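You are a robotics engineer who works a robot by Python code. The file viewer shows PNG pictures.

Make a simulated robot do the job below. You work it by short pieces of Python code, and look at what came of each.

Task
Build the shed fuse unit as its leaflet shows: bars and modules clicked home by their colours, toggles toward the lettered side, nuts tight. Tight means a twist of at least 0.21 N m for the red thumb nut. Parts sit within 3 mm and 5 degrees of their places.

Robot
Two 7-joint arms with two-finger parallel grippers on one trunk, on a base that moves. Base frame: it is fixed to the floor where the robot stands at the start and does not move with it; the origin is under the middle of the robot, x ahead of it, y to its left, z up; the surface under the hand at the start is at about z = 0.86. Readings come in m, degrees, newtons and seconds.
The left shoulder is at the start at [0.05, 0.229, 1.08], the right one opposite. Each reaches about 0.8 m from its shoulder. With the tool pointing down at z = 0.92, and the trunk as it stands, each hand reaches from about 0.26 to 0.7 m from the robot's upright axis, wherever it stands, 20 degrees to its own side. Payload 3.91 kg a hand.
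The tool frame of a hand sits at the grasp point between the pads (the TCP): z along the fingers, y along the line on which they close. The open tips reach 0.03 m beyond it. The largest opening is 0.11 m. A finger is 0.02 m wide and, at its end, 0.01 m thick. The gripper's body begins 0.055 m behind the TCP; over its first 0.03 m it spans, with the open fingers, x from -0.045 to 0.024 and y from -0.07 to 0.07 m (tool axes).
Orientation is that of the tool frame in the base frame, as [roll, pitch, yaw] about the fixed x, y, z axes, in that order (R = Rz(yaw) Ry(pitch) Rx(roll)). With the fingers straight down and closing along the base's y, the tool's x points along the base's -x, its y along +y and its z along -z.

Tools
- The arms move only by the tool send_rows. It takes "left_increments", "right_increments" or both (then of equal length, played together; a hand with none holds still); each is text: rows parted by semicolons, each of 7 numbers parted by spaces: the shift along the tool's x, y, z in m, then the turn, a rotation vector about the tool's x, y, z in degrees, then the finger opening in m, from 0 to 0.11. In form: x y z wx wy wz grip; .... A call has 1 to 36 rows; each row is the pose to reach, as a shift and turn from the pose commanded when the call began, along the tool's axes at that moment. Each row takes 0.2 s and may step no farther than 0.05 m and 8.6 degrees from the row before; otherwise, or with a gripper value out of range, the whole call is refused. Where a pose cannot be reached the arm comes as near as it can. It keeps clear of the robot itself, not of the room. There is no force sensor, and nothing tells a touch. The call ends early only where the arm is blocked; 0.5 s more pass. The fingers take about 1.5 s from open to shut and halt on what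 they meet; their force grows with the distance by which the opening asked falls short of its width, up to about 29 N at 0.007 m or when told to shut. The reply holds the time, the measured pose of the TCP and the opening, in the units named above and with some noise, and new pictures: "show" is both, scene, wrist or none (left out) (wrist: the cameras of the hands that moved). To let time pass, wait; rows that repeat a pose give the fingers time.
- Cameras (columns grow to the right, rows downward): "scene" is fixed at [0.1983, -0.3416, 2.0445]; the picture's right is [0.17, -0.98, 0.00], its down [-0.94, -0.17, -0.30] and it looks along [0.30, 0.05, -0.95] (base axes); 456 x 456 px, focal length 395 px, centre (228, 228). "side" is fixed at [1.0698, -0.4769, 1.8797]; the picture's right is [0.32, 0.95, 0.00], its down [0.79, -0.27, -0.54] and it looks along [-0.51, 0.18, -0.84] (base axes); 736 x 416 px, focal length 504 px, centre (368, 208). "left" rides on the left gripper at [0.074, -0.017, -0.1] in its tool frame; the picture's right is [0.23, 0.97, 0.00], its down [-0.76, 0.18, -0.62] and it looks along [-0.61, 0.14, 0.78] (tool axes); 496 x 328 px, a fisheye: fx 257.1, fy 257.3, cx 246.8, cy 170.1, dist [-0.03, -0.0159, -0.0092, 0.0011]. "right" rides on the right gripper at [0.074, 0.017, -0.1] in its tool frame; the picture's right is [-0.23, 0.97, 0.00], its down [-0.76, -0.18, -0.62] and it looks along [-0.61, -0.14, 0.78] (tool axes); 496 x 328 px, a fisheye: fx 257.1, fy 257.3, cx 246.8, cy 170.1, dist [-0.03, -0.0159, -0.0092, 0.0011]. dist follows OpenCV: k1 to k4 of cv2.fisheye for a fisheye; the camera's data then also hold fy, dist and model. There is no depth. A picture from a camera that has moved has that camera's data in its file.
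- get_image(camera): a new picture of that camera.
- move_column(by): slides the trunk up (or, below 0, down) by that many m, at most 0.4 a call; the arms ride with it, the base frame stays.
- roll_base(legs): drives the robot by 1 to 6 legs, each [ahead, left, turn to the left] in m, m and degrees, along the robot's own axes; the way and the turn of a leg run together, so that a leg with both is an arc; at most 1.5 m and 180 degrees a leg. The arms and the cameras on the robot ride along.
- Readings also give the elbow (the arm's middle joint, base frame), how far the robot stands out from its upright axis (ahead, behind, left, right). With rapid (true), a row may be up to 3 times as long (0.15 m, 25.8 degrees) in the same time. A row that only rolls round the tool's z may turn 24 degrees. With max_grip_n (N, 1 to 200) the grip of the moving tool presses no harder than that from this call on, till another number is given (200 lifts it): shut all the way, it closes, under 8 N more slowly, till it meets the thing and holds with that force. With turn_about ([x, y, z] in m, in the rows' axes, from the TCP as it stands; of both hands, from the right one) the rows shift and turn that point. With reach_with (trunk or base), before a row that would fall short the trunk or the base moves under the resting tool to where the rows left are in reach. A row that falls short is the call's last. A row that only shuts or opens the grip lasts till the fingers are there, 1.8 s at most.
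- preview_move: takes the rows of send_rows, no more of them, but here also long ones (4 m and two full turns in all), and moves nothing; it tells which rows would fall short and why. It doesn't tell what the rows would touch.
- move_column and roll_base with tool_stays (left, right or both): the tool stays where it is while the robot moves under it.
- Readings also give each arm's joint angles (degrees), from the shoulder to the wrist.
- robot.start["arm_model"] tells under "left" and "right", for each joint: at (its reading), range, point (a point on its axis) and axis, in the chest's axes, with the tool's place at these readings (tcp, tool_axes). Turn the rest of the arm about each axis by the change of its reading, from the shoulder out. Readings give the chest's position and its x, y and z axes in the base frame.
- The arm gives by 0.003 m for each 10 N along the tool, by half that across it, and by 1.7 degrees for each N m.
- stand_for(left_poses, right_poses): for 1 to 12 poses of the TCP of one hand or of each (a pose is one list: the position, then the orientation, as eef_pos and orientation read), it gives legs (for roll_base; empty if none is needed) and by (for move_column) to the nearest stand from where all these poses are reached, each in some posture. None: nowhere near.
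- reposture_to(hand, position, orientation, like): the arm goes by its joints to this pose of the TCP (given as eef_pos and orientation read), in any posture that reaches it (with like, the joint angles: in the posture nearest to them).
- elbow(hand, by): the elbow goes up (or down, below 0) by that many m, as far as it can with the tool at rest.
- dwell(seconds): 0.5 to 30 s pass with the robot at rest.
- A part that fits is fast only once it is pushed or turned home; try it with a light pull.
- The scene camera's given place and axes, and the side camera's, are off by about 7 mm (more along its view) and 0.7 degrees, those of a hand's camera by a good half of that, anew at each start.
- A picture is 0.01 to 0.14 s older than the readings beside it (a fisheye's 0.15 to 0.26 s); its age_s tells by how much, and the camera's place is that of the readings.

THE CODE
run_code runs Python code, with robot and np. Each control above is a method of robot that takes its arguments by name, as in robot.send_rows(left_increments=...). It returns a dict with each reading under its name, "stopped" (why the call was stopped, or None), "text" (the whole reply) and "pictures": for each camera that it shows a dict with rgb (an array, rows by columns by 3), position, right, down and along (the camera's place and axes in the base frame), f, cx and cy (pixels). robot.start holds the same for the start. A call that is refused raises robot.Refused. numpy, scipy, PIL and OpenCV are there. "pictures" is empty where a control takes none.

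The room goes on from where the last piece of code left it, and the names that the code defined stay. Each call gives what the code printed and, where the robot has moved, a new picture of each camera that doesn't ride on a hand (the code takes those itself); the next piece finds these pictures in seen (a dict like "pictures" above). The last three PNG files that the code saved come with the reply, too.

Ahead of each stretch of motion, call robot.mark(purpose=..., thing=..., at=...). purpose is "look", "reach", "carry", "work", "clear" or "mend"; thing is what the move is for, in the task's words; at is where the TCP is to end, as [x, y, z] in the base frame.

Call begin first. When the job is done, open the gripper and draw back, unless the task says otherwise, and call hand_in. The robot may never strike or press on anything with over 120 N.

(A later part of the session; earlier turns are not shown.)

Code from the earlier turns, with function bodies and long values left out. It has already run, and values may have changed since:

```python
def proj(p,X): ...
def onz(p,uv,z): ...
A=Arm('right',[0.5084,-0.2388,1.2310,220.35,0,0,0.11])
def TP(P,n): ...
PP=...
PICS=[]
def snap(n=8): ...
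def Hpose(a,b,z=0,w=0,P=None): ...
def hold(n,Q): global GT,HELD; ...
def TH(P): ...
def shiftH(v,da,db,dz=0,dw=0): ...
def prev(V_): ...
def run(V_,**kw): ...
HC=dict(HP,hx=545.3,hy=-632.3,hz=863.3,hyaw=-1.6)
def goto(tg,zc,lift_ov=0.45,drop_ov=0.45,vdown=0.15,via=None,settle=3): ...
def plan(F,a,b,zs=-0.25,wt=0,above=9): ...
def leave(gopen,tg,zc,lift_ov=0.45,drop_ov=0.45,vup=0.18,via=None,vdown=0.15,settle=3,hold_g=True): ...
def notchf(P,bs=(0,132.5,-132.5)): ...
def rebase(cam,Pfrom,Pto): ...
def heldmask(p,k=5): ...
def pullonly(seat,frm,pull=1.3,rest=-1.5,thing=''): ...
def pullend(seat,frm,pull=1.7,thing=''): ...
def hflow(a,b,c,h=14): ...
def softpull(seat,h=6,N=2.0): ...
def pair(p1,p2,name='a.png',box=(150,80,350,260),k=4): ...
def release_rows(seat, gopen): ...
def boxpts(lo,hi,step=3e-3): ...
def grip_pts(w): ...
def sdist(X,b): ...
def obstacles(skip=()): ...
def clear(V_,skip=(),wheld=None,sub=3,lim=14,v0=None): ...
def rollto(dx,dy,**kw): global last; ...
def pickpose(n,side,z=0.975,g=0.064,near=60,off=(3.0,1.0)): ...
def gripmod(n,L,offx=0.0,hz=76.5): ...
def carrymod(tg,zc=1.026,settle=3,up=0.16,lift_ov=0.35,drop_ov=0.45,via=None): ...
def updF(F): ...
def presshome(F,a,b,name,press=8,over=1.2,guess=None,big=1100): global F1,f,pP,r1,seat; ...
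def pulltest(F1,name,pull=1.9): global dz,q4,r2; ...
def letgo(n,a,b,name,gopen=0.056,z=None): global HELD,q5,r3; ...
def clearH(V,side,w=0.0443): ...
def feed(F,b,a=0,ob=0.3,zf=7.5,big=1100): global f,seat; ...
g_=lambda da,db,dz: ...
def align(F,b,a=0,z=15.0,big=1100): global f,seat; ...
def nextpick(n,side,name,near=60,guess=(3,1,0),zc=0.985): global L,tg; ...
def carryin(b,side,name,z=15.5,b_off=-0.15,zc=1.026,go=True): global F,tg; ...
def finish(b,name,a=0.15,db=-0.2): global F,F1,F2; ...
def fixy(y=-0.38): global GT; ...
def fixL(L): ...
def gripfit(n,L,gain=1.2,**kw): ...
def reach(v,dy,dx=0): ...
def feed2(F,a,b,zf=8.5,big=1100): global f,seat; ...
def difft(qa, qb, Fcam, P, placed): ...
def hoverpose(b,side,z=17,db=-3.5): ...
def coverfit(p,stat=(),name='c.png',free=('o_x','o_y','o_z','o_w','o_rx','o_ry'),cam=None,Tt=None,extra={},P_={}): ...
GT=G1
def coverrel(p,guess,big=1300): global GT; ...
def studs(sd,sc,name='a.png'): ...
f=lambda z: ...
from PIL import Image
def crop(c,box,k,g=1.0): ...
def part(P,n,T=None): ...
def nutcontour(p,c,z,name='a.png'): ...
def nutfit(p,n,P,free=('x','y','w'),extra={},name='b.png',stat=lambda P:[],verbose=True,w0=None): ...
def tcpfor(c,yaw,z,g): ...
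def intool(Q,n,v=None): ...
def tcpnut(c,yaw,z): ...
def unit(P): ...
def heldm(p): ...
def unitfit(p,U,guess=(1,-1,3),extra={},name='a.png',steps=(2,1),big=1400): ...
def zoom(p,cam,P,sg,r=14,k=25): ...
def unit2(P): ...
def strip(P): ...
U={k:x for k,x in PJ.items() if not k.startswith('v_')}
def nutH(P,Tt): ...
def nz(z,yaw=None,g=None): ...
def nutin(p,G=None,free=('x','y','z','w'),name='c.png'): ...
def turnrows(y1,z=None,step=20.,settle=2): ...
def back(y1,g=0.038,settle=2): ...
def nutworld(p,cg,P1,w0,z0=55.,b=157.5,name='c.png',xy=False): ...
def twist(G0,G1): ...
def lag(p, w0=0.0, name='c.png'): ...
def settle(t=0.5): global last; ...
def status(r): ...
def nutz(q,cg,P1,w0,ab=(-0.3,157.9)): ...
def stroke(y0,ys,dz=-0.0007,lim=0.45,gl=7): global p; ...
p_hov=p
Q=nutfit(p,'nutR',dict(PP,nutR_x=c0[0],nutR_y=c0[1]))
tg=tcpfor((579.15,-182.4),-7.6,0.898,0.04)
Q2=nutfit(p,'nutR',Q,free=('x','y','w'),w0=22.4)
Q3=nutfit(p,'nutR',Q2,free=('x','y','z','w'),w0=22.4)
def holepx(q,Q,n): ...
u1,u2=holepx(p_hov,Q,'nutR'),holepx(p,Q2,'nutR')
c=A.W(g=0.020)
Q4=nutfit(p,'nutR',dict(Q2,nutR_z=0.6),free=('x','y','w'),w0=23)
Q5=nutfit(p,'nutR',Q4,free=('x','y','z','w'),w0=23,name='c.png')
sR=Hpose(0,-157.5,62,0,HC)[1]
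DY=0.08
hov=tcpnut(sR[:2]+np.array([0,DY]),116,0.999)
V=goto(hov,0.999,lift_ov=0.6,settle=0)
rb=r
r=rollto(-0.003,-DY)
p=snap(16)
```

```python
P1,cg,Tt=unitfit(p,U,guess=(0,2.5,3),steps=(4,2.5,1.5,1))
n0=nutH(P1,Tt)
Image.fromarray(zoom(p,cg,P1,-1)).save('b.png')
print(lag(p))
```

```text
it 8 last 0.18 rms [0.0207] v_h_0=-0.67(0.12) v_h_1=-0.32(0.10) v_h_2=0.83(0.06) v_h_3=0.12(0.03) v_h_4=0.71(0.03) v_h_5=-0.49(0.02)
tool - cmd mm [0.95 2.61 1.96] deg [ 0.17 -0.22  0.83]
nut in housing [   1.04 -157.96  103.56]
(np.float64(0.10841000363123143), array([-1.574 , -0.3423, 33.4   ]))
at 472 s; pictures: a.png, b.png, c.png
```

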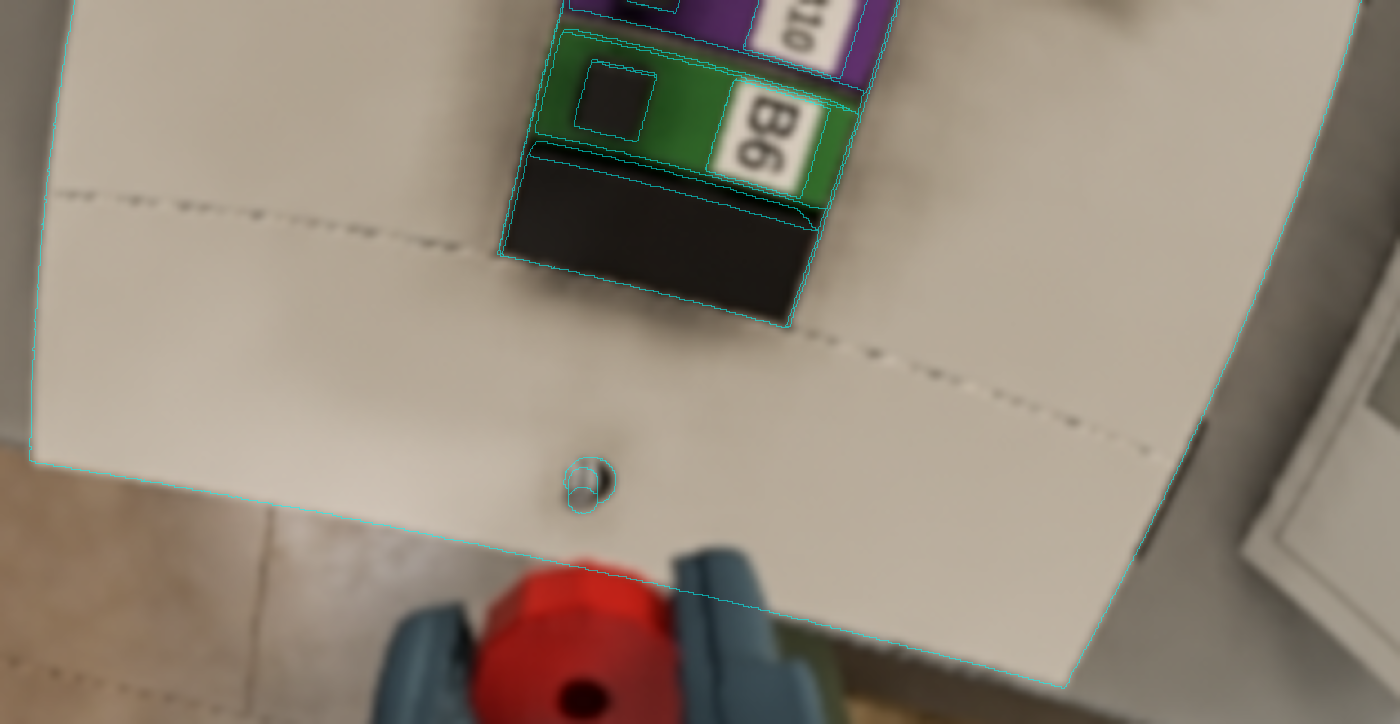

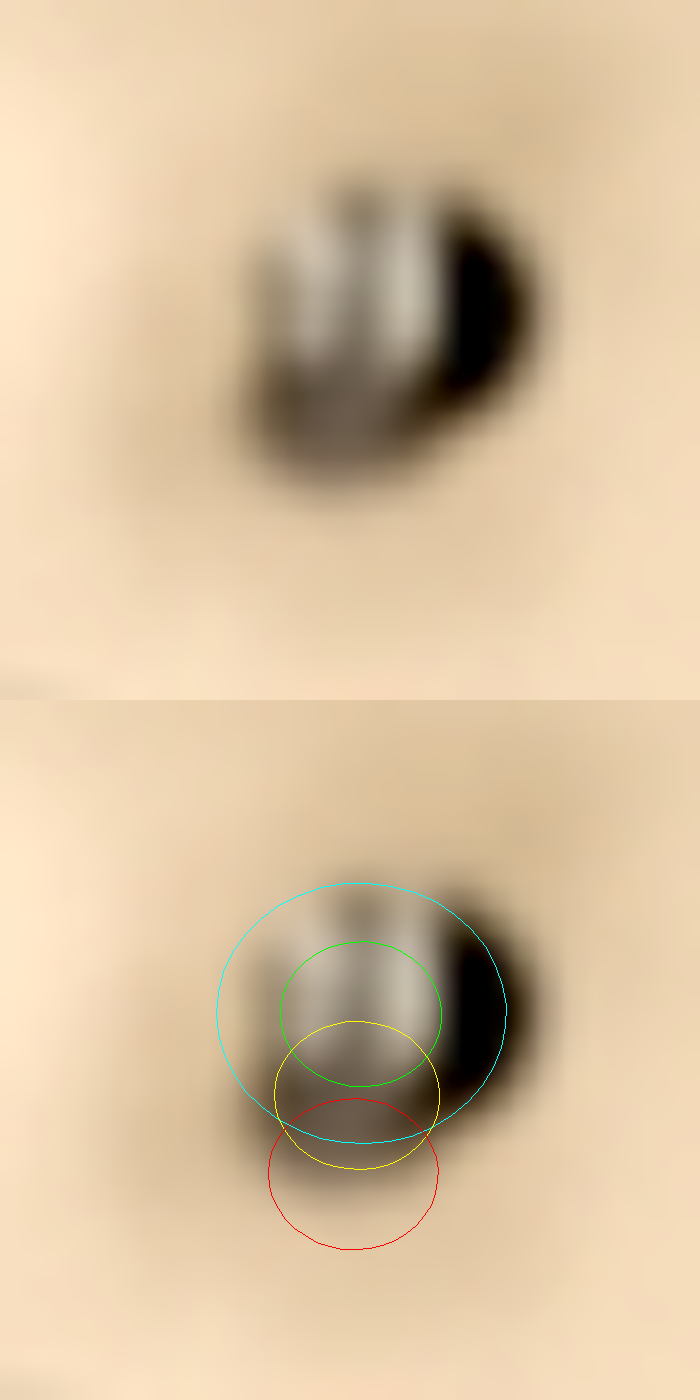

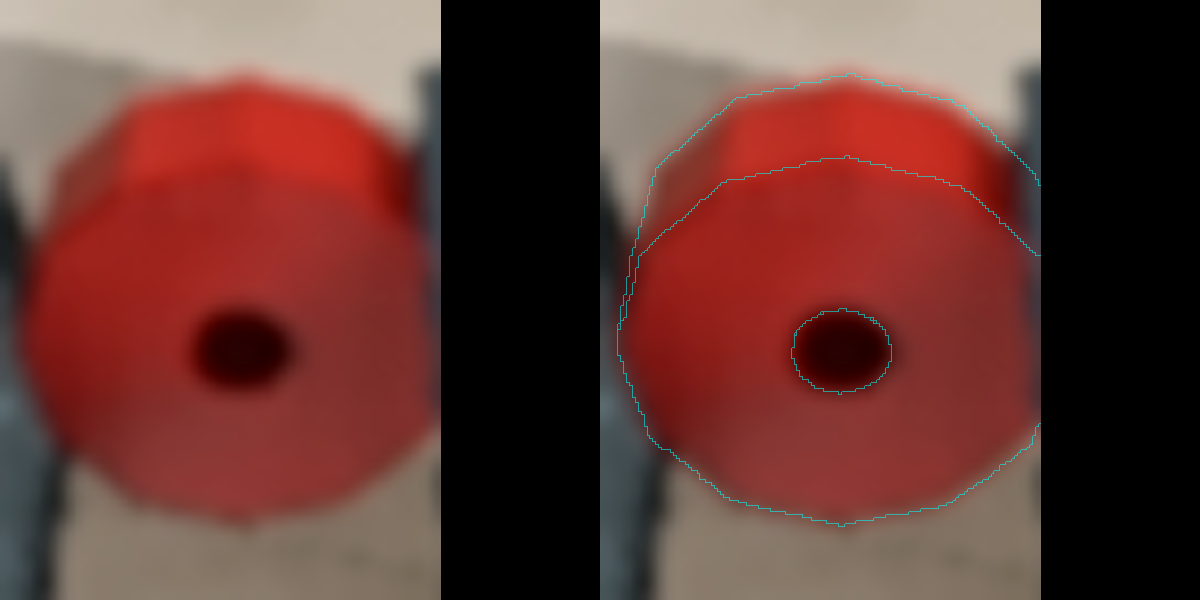

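```python
GT=(GT[0],GT[1]+np.array([0,0.0002,0])); n0=nutH(P1,Tt); ST=np.array([-0.4,-157.7])
tg=shiftH(A.v,ST[0]-n0[0],ST[1]-n0[1],69-n0[2]); print(np.round(tg,4))
V=A.traj([(tg,0.1)]); V=np.vstack([V]+[V[-1]]*3)
r=run(V); p=snap(12)
P1,cg,Tt=unitfit(p,U,guess=(1,2.6,2),steps=(2,1,1)); n1=nutH(P1,Tt)
```

```text
[  0.5397  -0.7903   0.9644 115.8      0.       0.       0.02  ]
t 473.0 cmd [  0.5397  -0.7903   0.9644 115.8      0.       0.       0.02  ] err mm [1.9 3.  2.3] deg [-0.4  -0.08  0.2 ] w 0.0268 
   q [102.3, 122.4, -96.3, 56.6, -97.9, 89.6, -141.2] elb [0.2785, -0.6384, 1.1609] chest z 1.1948
it 5 last 0.08 rms [0.0228] v_h_0=-0.44(0.06) v_h_1=-0.07(0.07) v_h_2=-0.77(0.04) v_h_3=-0.03(0.03) v_h_4=0.20(0.02) v_h_5=-0.43(0.02)
it 4 last 0.04 rms [0.0227] v_h_0=-0.54(0.06) v_h_1=-0.13(0.07) v_h_2=-0.83(0.04) v_h_3=-0.05(0.03) v_h_4=0.24(0.02) v_h_5=-0.44(0.02)
tool - cmd mm [0.91 3.1  2.64] deg [-0.06  0.08  0.49]
nut in housing [  -0.63 -157.34   69.68]
at 473 s; pictures: scene, side, a.png
```

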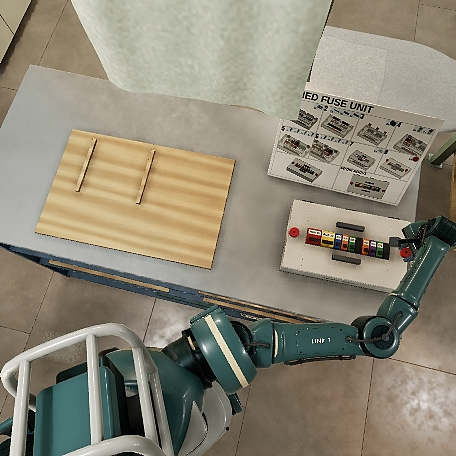

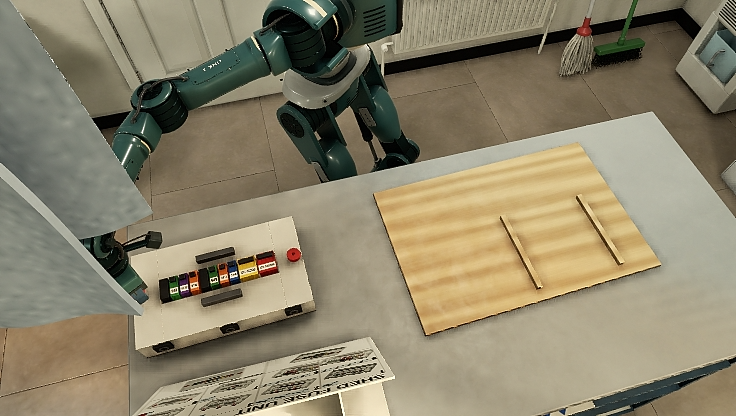

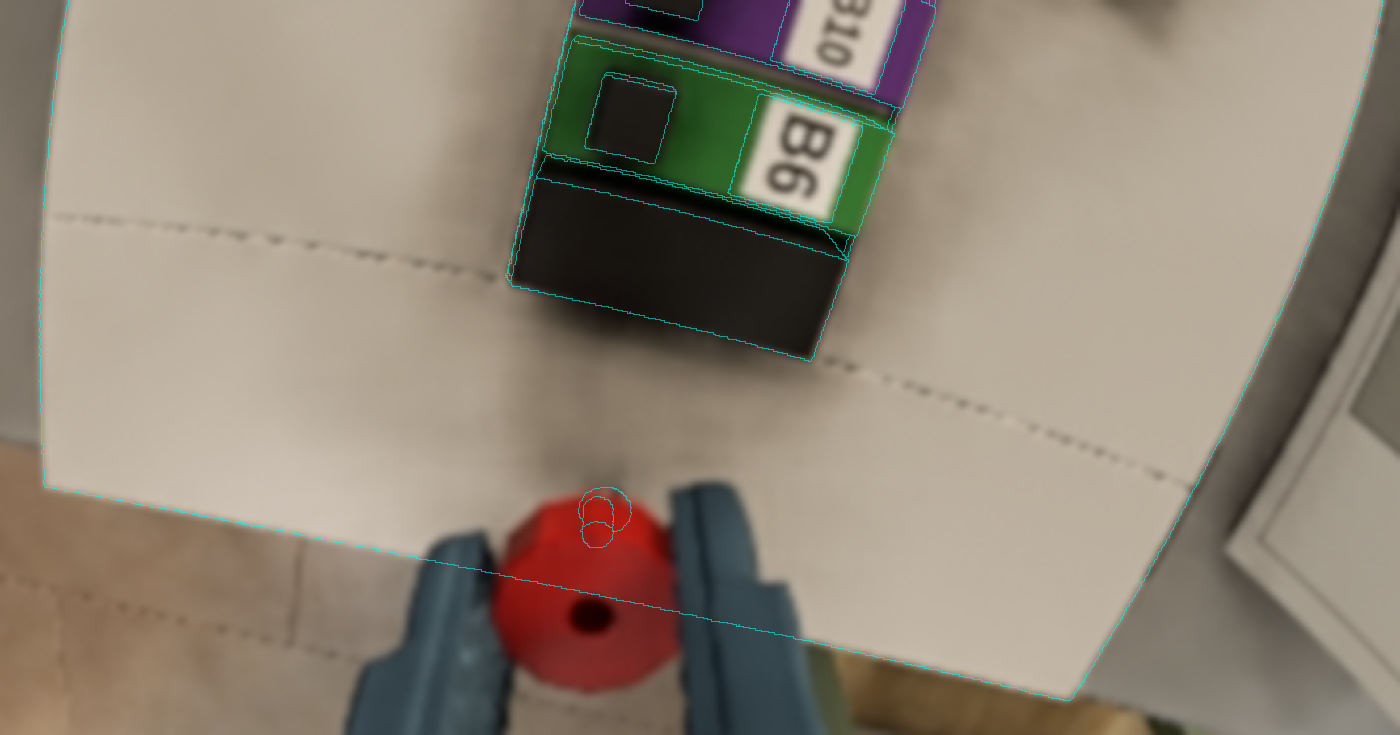

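```python
vref=shiftH(A.v,ST[0]-n1[0],ST[1]-n1[1],0); zref=n1[2]
robot.mark(purpose='work',thing='second red thumb nut',at=list(np.round(nz(55)[:3],4)))
V=np.vstack([nz(66),nz(62),nz(58.5),nz(56),nz(55),nz(55),nz(55)])
r=run(V); p=snap(12)
P1,cg,Tt=unitfit(p,U,guess=(1,3,4),steps=(2,1,1)); n2=nutH(P1,Tt); print(lag(p))
pair(PICS[-2],p,'b.png',box=(200,110,290,190),k=7)
```

```text
t 474.5 cmd [  0.5399  -0.7906   0.9498 115.8      0.       0.       0.02  ] err mm [3.1 4.  5.4] deg [-0.36 -0.18  0.3 ] w 0.0267 
   q [103.4, 122.1, -99.0, 55.7, -97.5, 87.8, -141.5] elb [0.2796, -0.644, 1.1577] chest z 1.1957
it 8 last 0.11 rms [0.0243] v_h_0=-0.40(0.05) v_h_1=0.42(0.06) v_h_2=-1.34(0.04) v_h_3=-0.07(0.02) v_h_4=0.34(0.02) v_h_5=-0.46(0.01)
it 5 last 0.07 rms [0.0242] v_h_0=-0.45(0.06) v_h_1=0.44(0.06) v_h_2=-1.36(0.04) v_h_3=-0.05(0.02) v_h_4=0.36(0.02) v_h_5=-0.48(0.01)
tool - cmd mm [1.3  3.46 5.41] deg [-0.05  0.01  0.6 ]
nut in housing [   0.03 -157.33   57.78]
(np.float64(-1.2311112347601991), array([-1.3535, -0.3267, 33.4   ]))
at 475 s; pictures: scene, side, a.png, c.png, b.png
```

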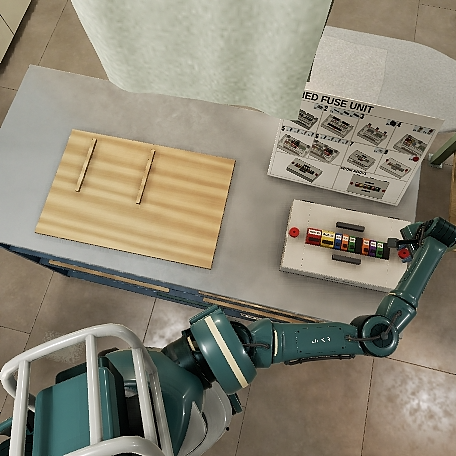

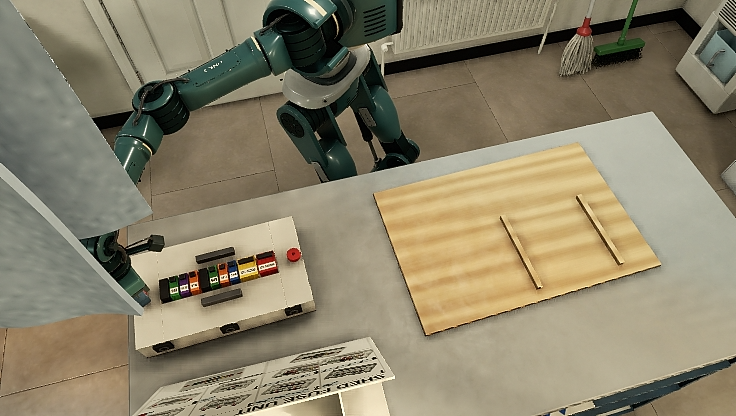

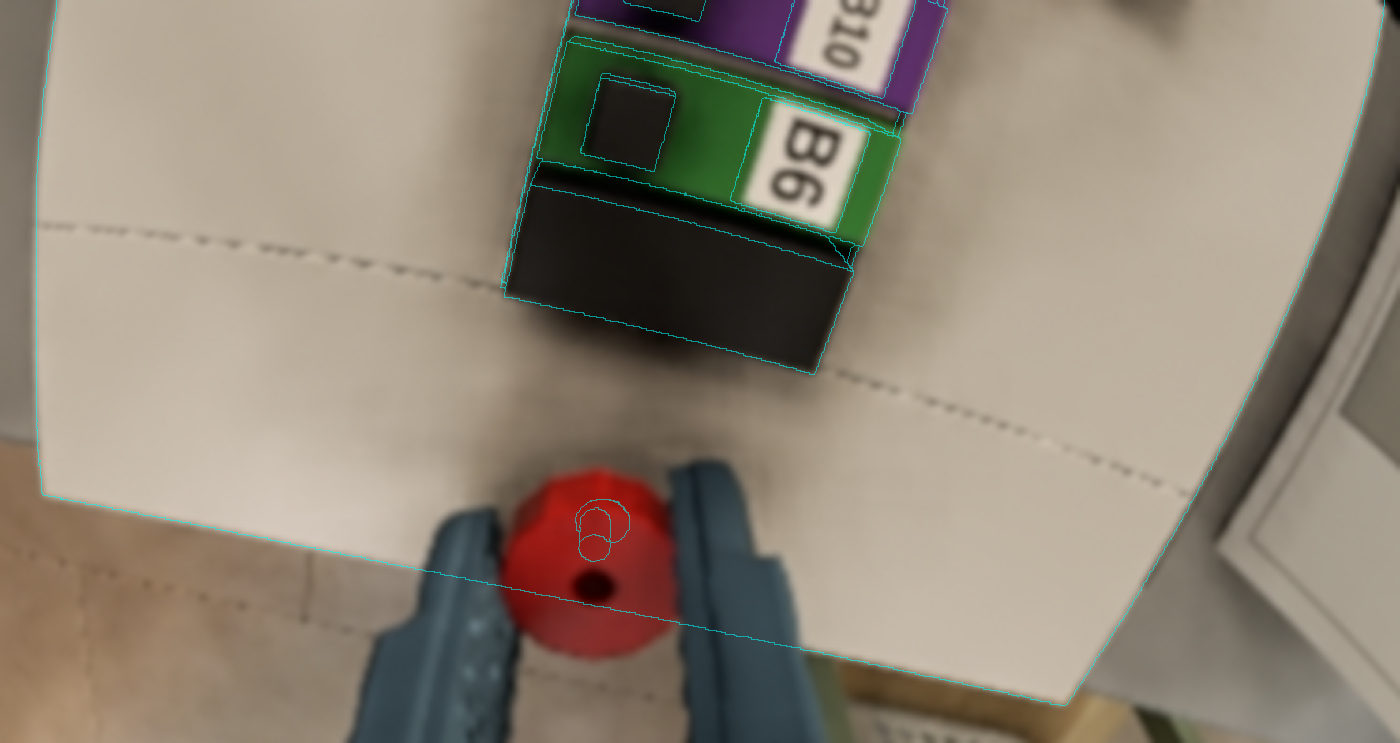

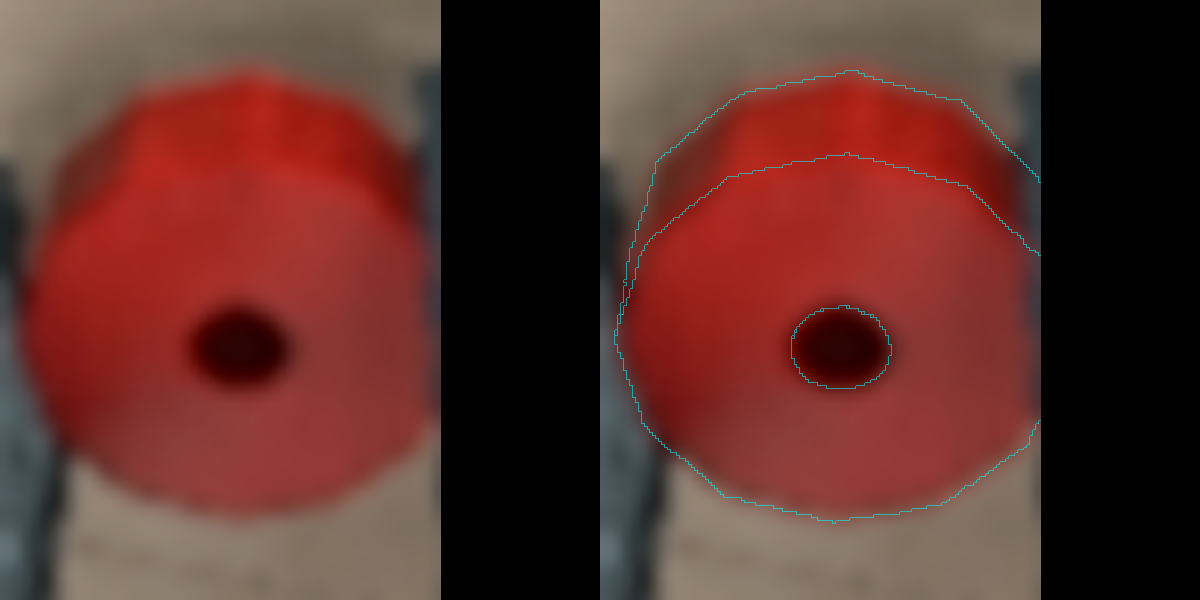

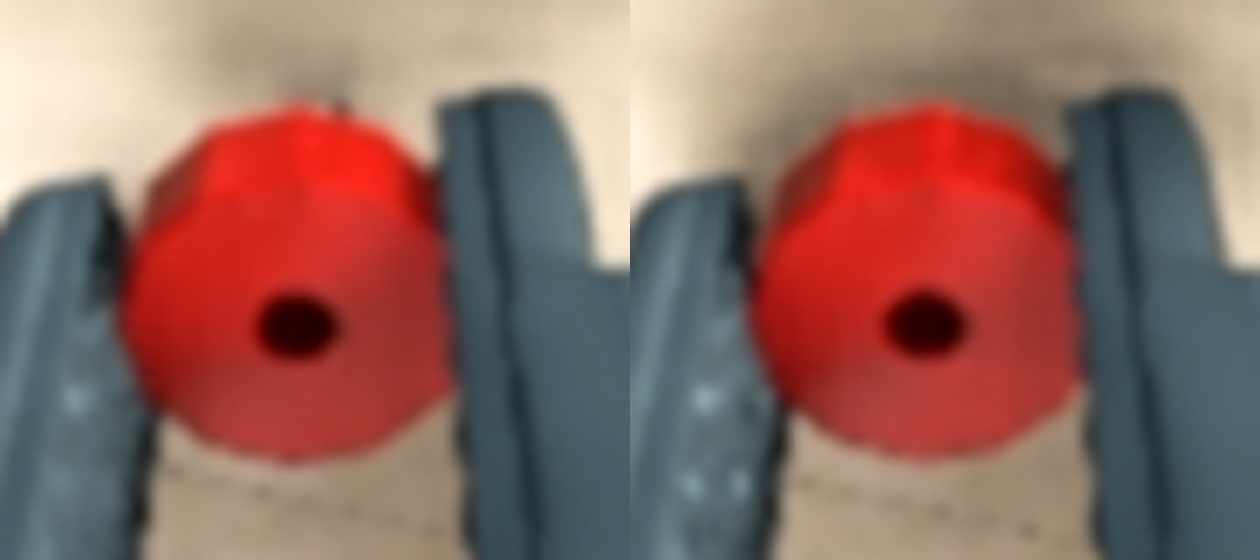

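```python
Y0=A.v[3]; Y1=Y0-300
V=turnrows(Y1,step=22,settle=2); ok=prev(V)
if ok:
    r=A.send(V,max_grip_n=16); status(r); p=snap(8); print(lag(p))
    if not r['stopped'] and A.er[2]<0.5:
        HELD=None
        r=A.send(back(Y0,settle=3)); status(r); p=snap(16)
        P1,cg,Tt=unitfit(p,U,guess=(1,3,3),steps=(2,1,1))
        H1,Qn=nutworld(p,cg,P1,(Y0-90)%30,z0=57,b=-157.5)
```

```text
17 rows: every row is in reach
t 478.0 cmd [   0.5399   -0.7906    0.9498 -184.2       0.        0.        0.02  ] err mm [2.5 4.1 4.6] deg [-0.41 -0.07 -0.1 ] w 0.0267 
   q [124.2, 123.5, -94.7, 55.9, -119.5, 98.8, 155.1] elb [0.2924, -0.6251, 1.1068] chest z 1.1958
yaw err -0.1 w 0.0267 j7 155.1 [20.0, -330.0]
(np.float64(-3.6960191614343216), array([-1.3658, -0.4487, 33.4   ]))
t 482.0 cmd [  0.5399  -0.7906   0.9498 115.8      0.       0.       0.038 ] err mm [0.8 2.2 2.8] deg [-0.27 -0.35  0.3 ] w 0.0378 
   q [105.4, 122.5, -99.5, 55.7, -98.9, 88.0, -141.9] elb [0.2813, -0.64, 1.1538] chest z 1.198
yaw err 0.3 w 0.0378 j7 -141.9 [320.0, -30.0]
it 7 last 0.07 rms [0.0247] v_h_0=-1.61(0.05) v_h_1=-0.04(0.06) v_h_2=0.66(0.04) v_h_3=-0.06(0.02) v_h_4=0.58(0.02) v_h_5=-0.58(0.02)
it 8 last 0.16 rms [0.0246] v_h_0=-1.61(0.05) v_h_1=-0.28(0.06) v_h_2=0.60(0.04) v_h_3=-0.14(0.02) v_h_4=0.56(0.02) v_h_5=-0.53(0.02)
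tool - cmd mm [0.77 2.51 2.56] deg [-0.11 -0.13  0.76]
it 10 last 0.16 rms [0.0165] nutL_x=541.42(0.09) nutL_y=-789.08(0.28) nutL_z=56.31(0.39) nutL_w=23.84(1.86)
nut in housing [   0.02 -157.54   56.31] flats at 23.8 hand flats 25.8
at 482 s; pictures: scene, side, a.png, c.png
```

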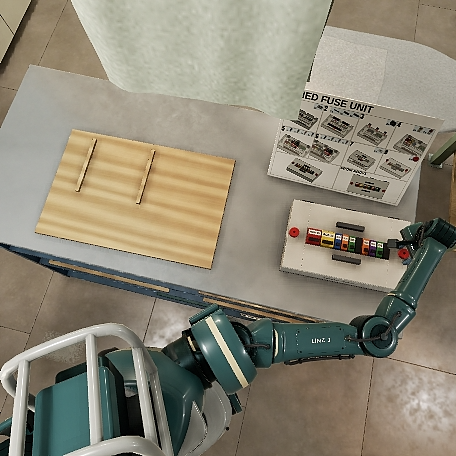

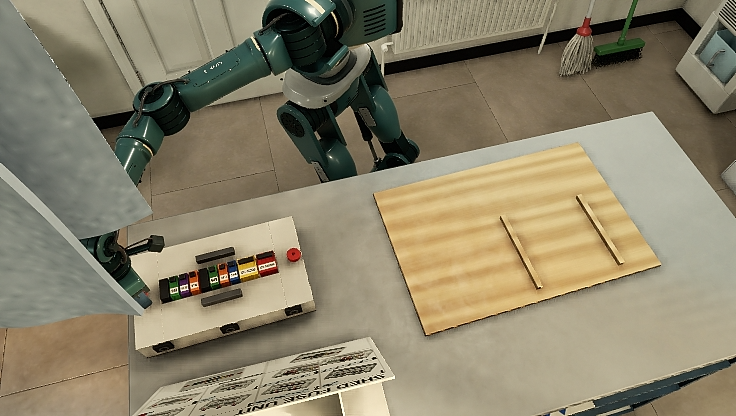

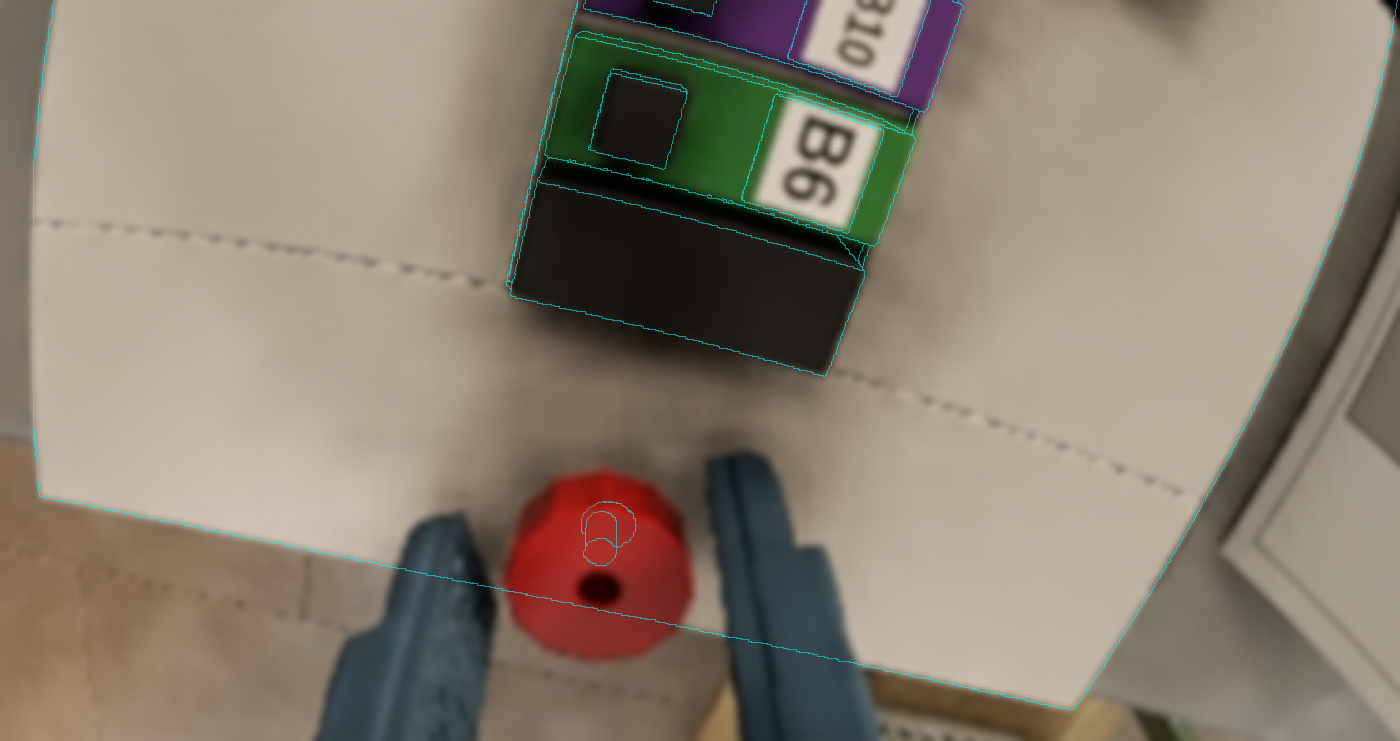

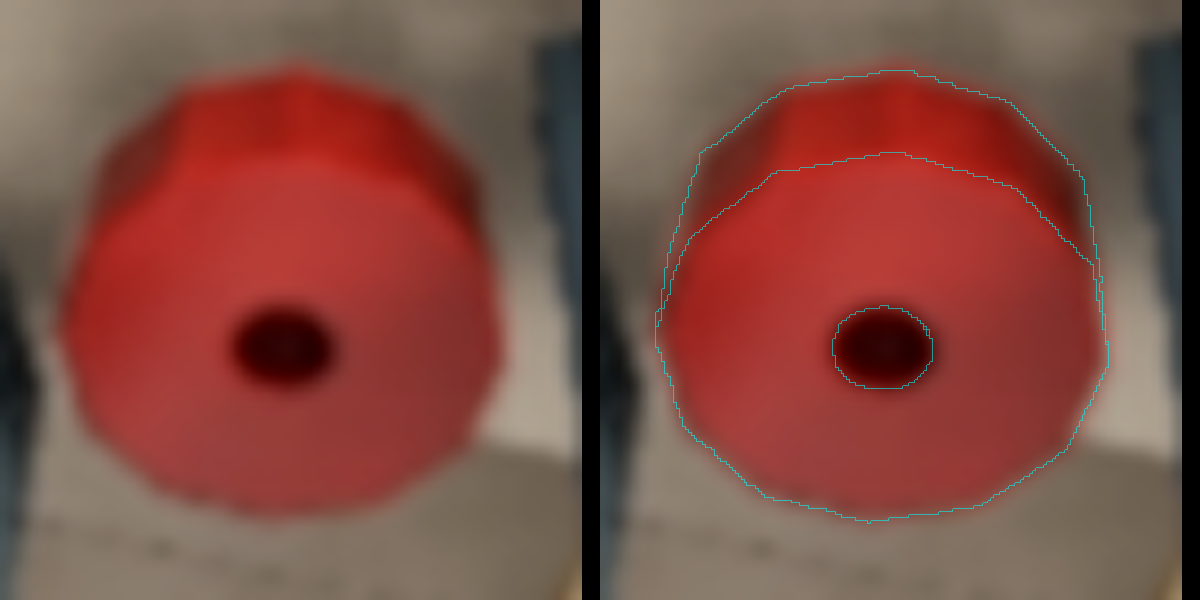

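```python
Y0=114.5; Y1=Y0-300
def fullstroke(z,y1,first=False):
    v0=A.v.copy(); parts=[]
    if not first:
        Vb=back(Y0,settle=0); Vb[1:,2]=z; parts.append(Vb); A.v=Vb[-1].copy()
    c=A.W(g=0.020,yaw=Y0); c[2]=z
    if first: parts+= [c,c]
    else: parts+=[c,c]
    A.v=c.copy(); parts.append(turnrows(y1,step=23.5,settle=2)); A.v=v0
    return np.vstack(parts)
for k,z in enumerate((0.9498,0.9493,0.9489)):
    V=fullstroke(z,Y1,first=(k==0)); print(len(V))
    r=A.send(V,quiet=True); print(r['time'],np.round(A.e*1e3,1),end=' '); status(r)
    p=snap(8); l,pos=lag(p); print('lag',round(l,1),np.round(pos,2))
    if r['stopped'] or A.er[2]>0.4 or abs(l+2)>7: break
```

```text
18
485.7 [4.  3.5 3. ] yaw err 0.2 w 0.028 j7 156.3 [20.0, -330.0]
lag -2.0 [-1.7  -0.77 33.4 ]
33
494.1 [3.5 3.5 3.3] yaw err 0.5 w 0.0267 j7 156.1 [20.0, -330.0]
lag 0.9 [-1.86 -0.64 33.4 ]
at 494 s; pictures: scene, side, c.png
```

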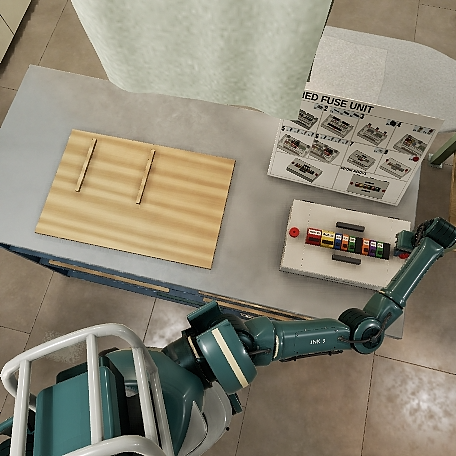

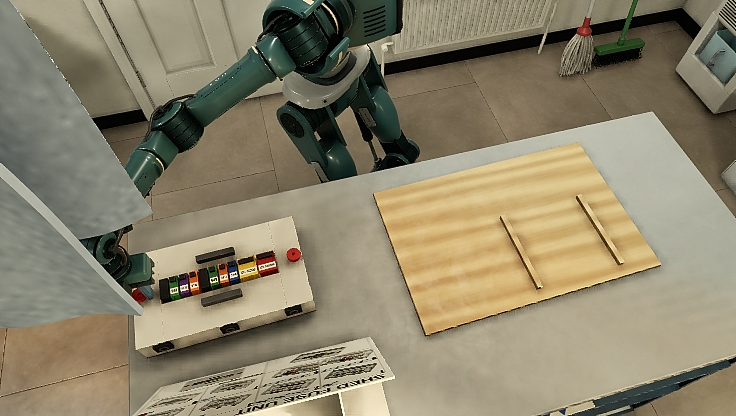

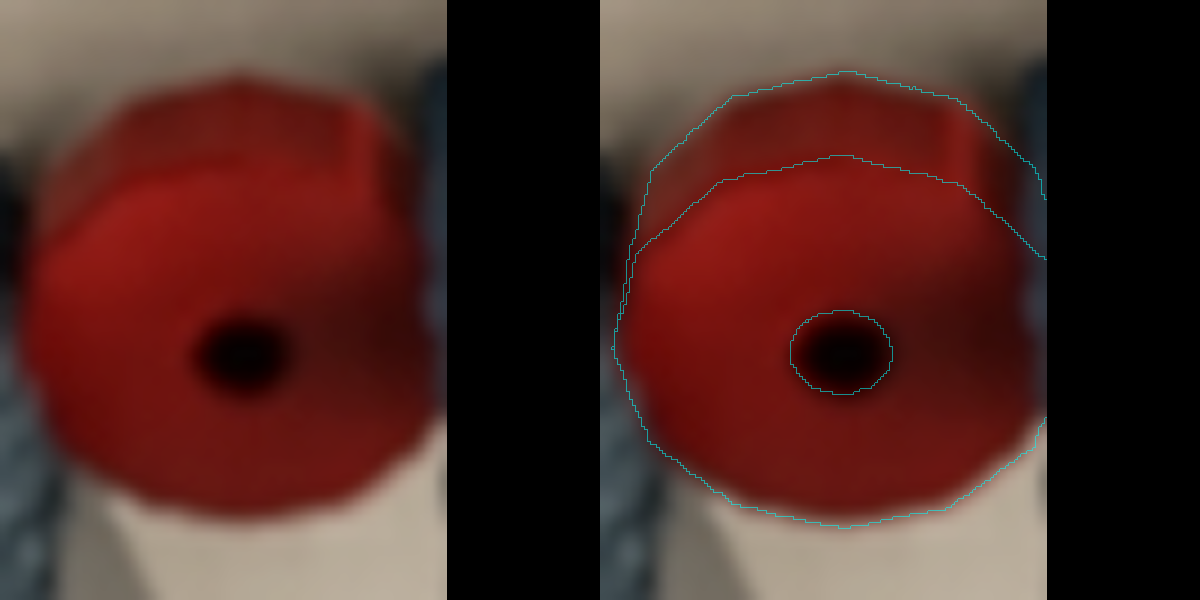

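```python
V=back(Y0+1.5,settle=3); V[1:,2]=0.9489
r=A.send(V); status(r); p=snap(16)
P1,cg,Tt=unitfit(p,U,guess=(1,3,3),steps=(2,1,1))
H2,Qn=nutworld(p,cg,P1,(Y0-90)%30,z0=55,b=-157.5)
print(nutz(p,cg,P1,25,ab=(0,-157.5)))
```

```text
t 498.1 cmd [  0.5399  -0.7906   0.9489 116.       0.       0.       0.038 ] err mm [1.3 4.5 2.8] deg [-0.22  0.    0.5 ] w 0.0379 
   q [103.2, 122.2, -99.1, 56.0, -97.1, 87.6, -141.6] elb [0.2798, -0.6382, 1.1551] chest z 1.1912
yaw err 0.5 w 0.0379 j7 -141.6 [320.0, -30.0]
it 8 last 0.11 rms [0.025] v_h_0=-0.26(0.05) v_h_1=-0.34(0.06) v_h_2=0.49(0.03) v_h_3=0.26(0.02) v_h_4=0.38(0.02) v_h_5=-0.53(0.02)
it 8 last 0.12 rms [0.0247] v_h_0=-0.24(0.05) v_h_1=-0.62(0.06) v_h_2=0.31(0.03) v_h_3=0.16(0.02) v_h_4=0.39(0.02) v_h_5=-0.53(0.02)
tool - cmd mm [1.52 3.68 2.13] deg [0.16 0.07 0.66]
it 8 last 0.07 rms [0.0167] nutL_x=541.52(0.09) nutL_y=-789.24(0.26) nutL_z=54.37(0.38) nutL_w=25.93(1.80)
nut in housing [   0.12 -157.7    54.37] flats at 25.9 hand flats 26.0
(np.float64(54.694576128304675), np.float64(25.6980848297589))
at 498 s; pictures: scene, side, a.png, c.png
```

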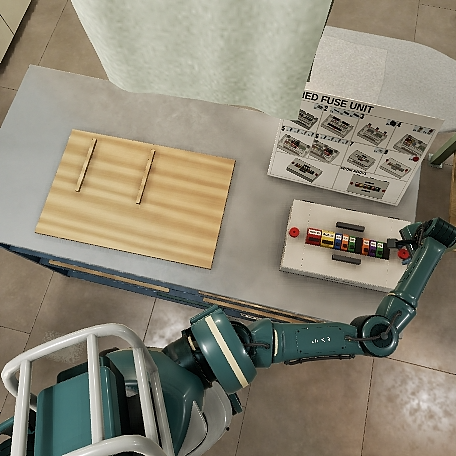

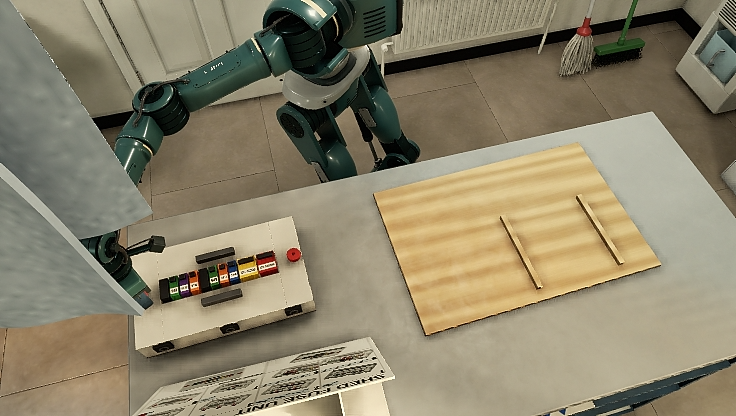

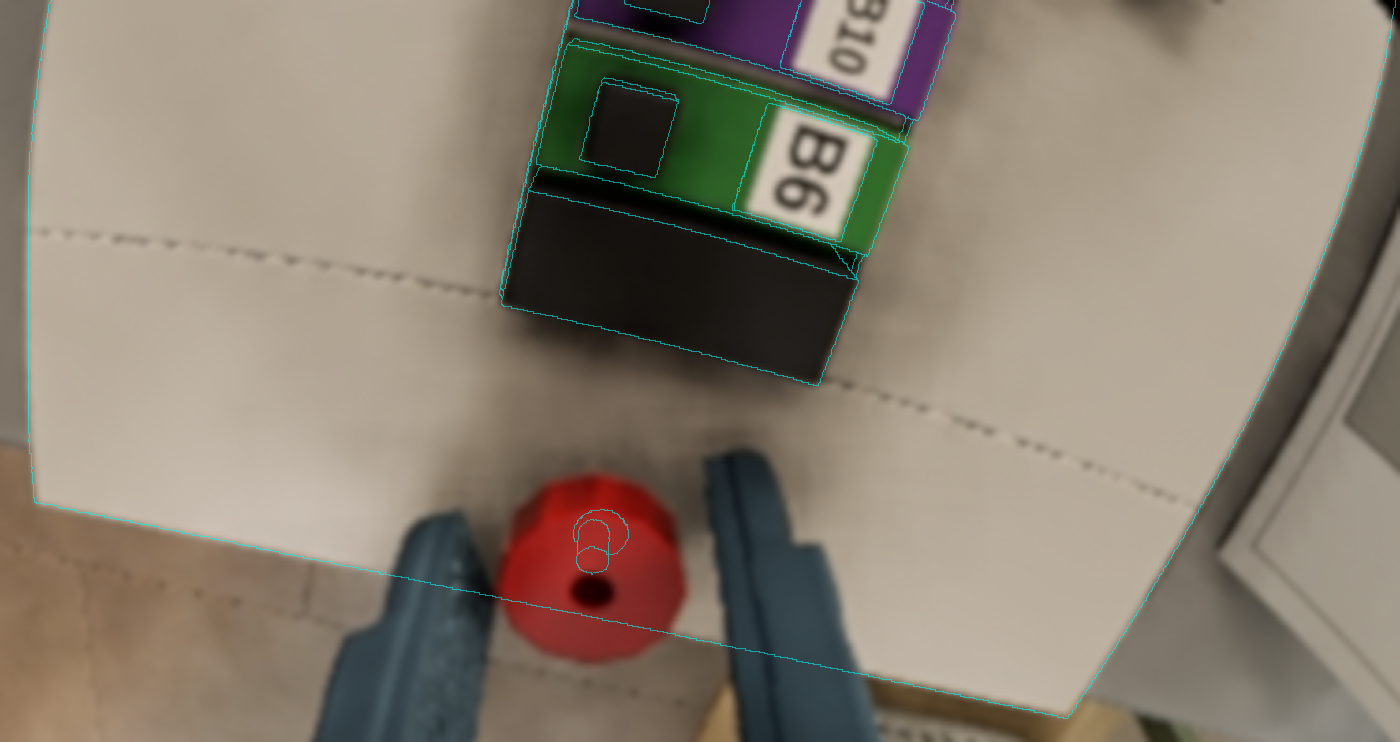

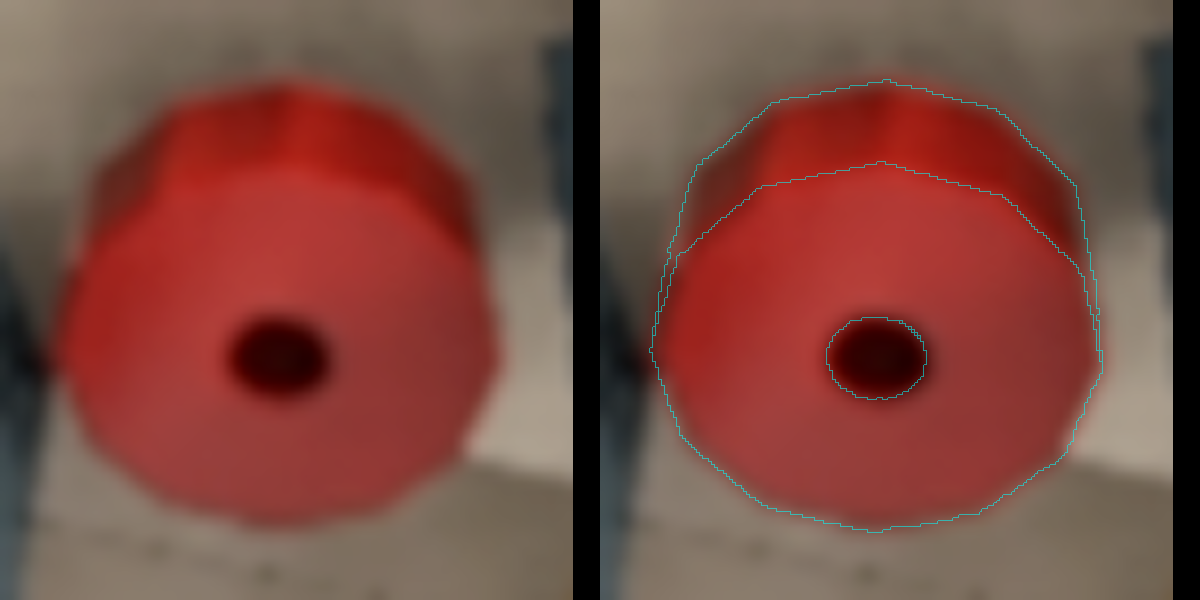

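```python
Y0=116; Y1=Y0-300
V=fullstroke(0.9489,Y1,first=True)
r=A.send(V,quiet=True); print(r['time'],np.round(A.e*1e3,1),end=' '); status(r)
p=snap(8); l,pos=lag(p); print('lag',round(l,1),np.round(pos,2))
if not r['stopped'] and abs(l+1)<6:
    V=back(Y0,settle=3); V[1:,2]=0.9484
    r=A.send(V); status(r); p=snap(16)
    P1,cg,Tt=unitfit(p,U,guess=(1,3,3),steps=(2,1,1))
    H3,Qn=nutworld(p,cg,P1,(Y0-90)%30,z0=54,b=-157.5)
    print(nutz(p,cg,P1,25,ab=(0,-157.5)))
```

```text
503.1 [1.  4.5 2.1] yaw err 0.1 w 0.0273 j7 155.2 [20.0, -330.0]
lag -1.0 [-2.28 -0.62 33.4 ]
t 507.7 cmd [  0.5399  -0.7906   0.9484 116.       0.       0.       0.038 ] err mm [1.3 4.6 3.1] deg [-0.27 -0.13  0.5 ] w 0.0382 
   q [104.8, 122.3, -99.7, 55.7, -98.2, 87.7, -141.9] elb [0.2797, -0.6397, 1.1525] chest z 1.1967
yaw err 0.5 w 0.0382 j7 -141.9 [320.0, -30.0]
it 7 last 0.08 rms [0.0247] v_h_0=-0.53(0.05) v_h_1=0.39(0.06) v_h_2=-0.75(0.04) v_h_3=0.06(0.02) v_h_4=0.45(0.02) v_h_5=-0.48(0.02)
it 8 last 0.11 rms [0.0247] v_h_0=-0.47(0.06) v_h_1=0.29(0.06) v_h_2=-0.83(0.04) v_h_3=0.02(0.02) v_h_4=0.45(0.02) v_h_5=-0.52(0.02)
tool - cmd mm [1.49 3.42 3.79] deg [ 0.03 -0.02  0.69]
it 10 last 0.82 rms [0.0164] nutL_x=541.53(0.08) nutL_y=-789.08(0.28) nutL_z=53.75(0.40) nutL_w=26.04(1.74)
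nut in housing [   0.13 -157.54   53.75] flats at 26.0 hand flats 26.0
(np.float64(53.83919625101237), np.float64(26.2381944086079))
at 508 s; pictures: scene, side, a.png, c.png
```

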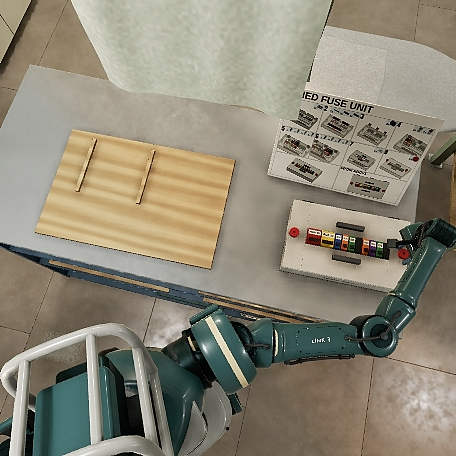

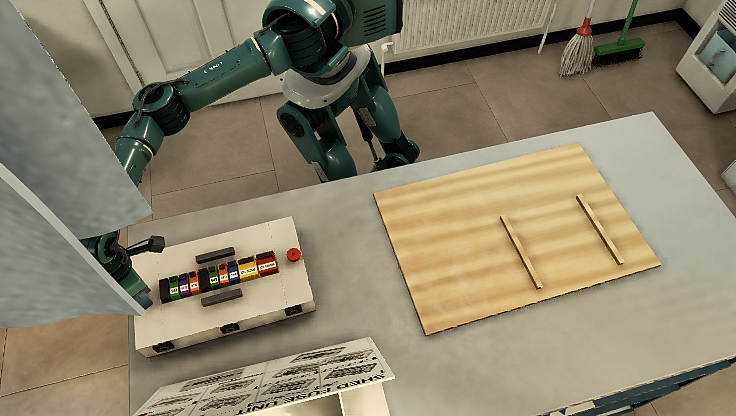

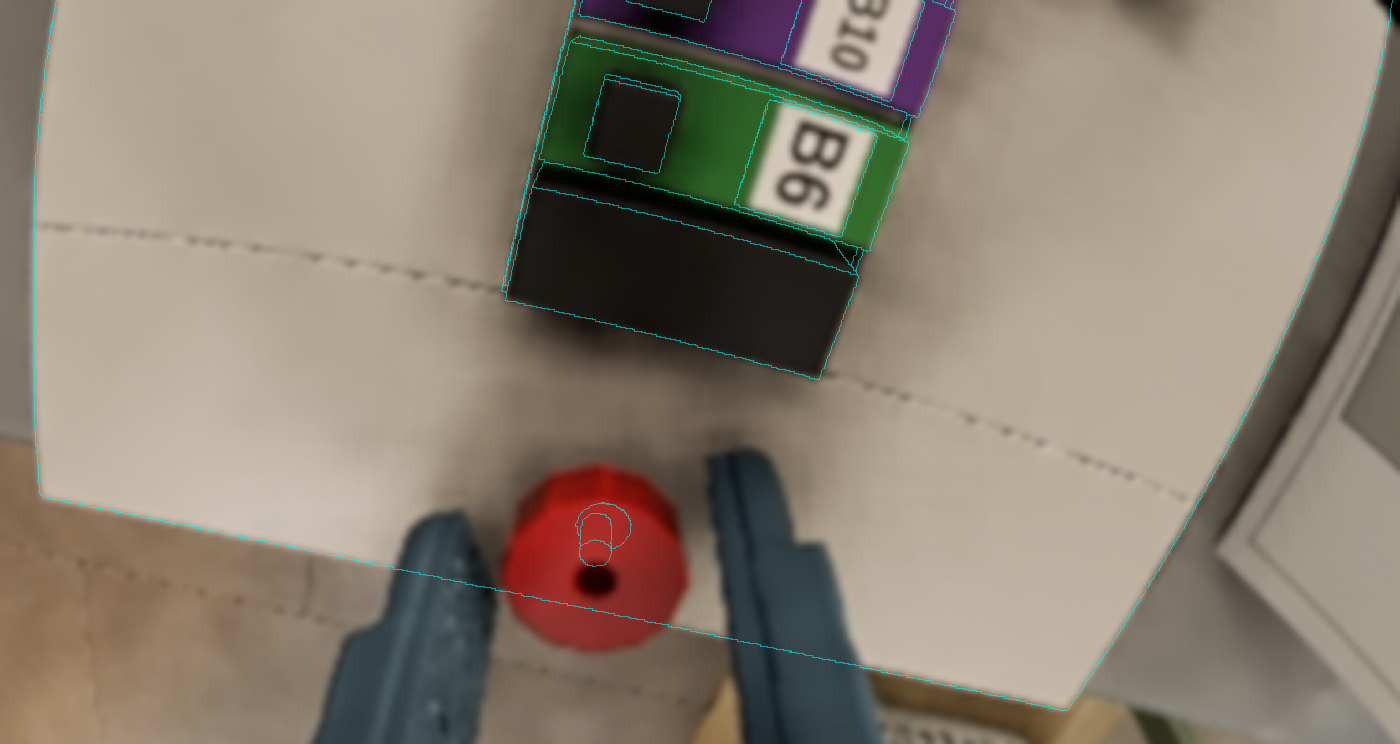

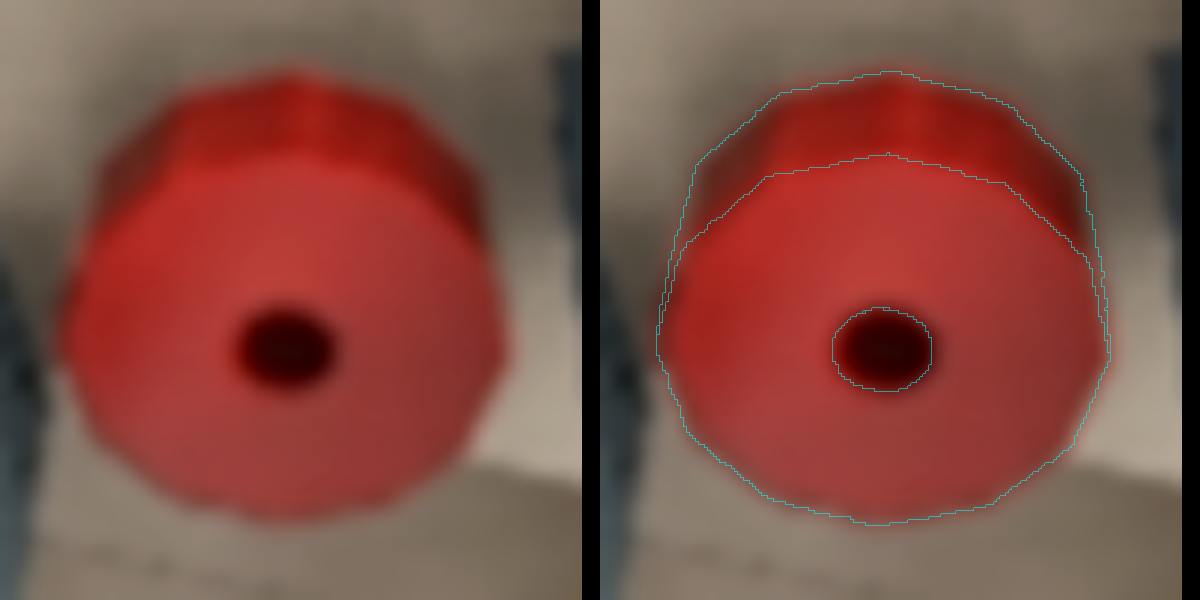

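```python
c=A.W(g=0.012,yaw=116); v0=A.v.copy(); A.v=c.copy(); V=np.vstack([c,c,turnrows(116-200,step=22,settle=2)]); A.v=v0
r=A.send(V,quiet=True,max_grip_n=200); print(r['time'],A.v[3],end=' '); status(r); p=snap(8); l,pos=lag(p); print('lag',round(l,1),np.round(pos,2))
while not r['stopped'] and abs(l+1)<6 and A.er[2]<0.7 and A.v[3]>-170:
    V=np.vstack([A.W(dyaw=-d) for d in(8,18,25,25,25)])
    r=A.send(V,quiet=True); print(r['time'],A.v[3],end=' '); status(r); p=snap(8); l,pos=lag(p); print('lag',round(l,1),np.round(pos,2))
```

```text
511.3 -84.0 yaw err 0.4 w 0.0279 j7 56.9 [120.0, -230.0]
lag -2.1 [-1.97 -0.84 33.4 ]
513.2 -109.0 yaw err 0.3 w 0.0279 j7 81.7 [90.0, -250.0]
lag -1.5 [-1.97 -0.75 33.4 ]
514.3 -134.0 yaw err 0.5 w 0.0279 j7 106.0 [70.0, -280.0]
lag -1.1 [-1.91 -0.66 33.4 ]
515.4 -159.0 yaw err 0.4 w 0.0275 j7 130.8 [40.0, -300.0]
lag 9.3 [-1.63 -0.5  33.4 ]
at 515 s; pictures: scene, side, c.png
```

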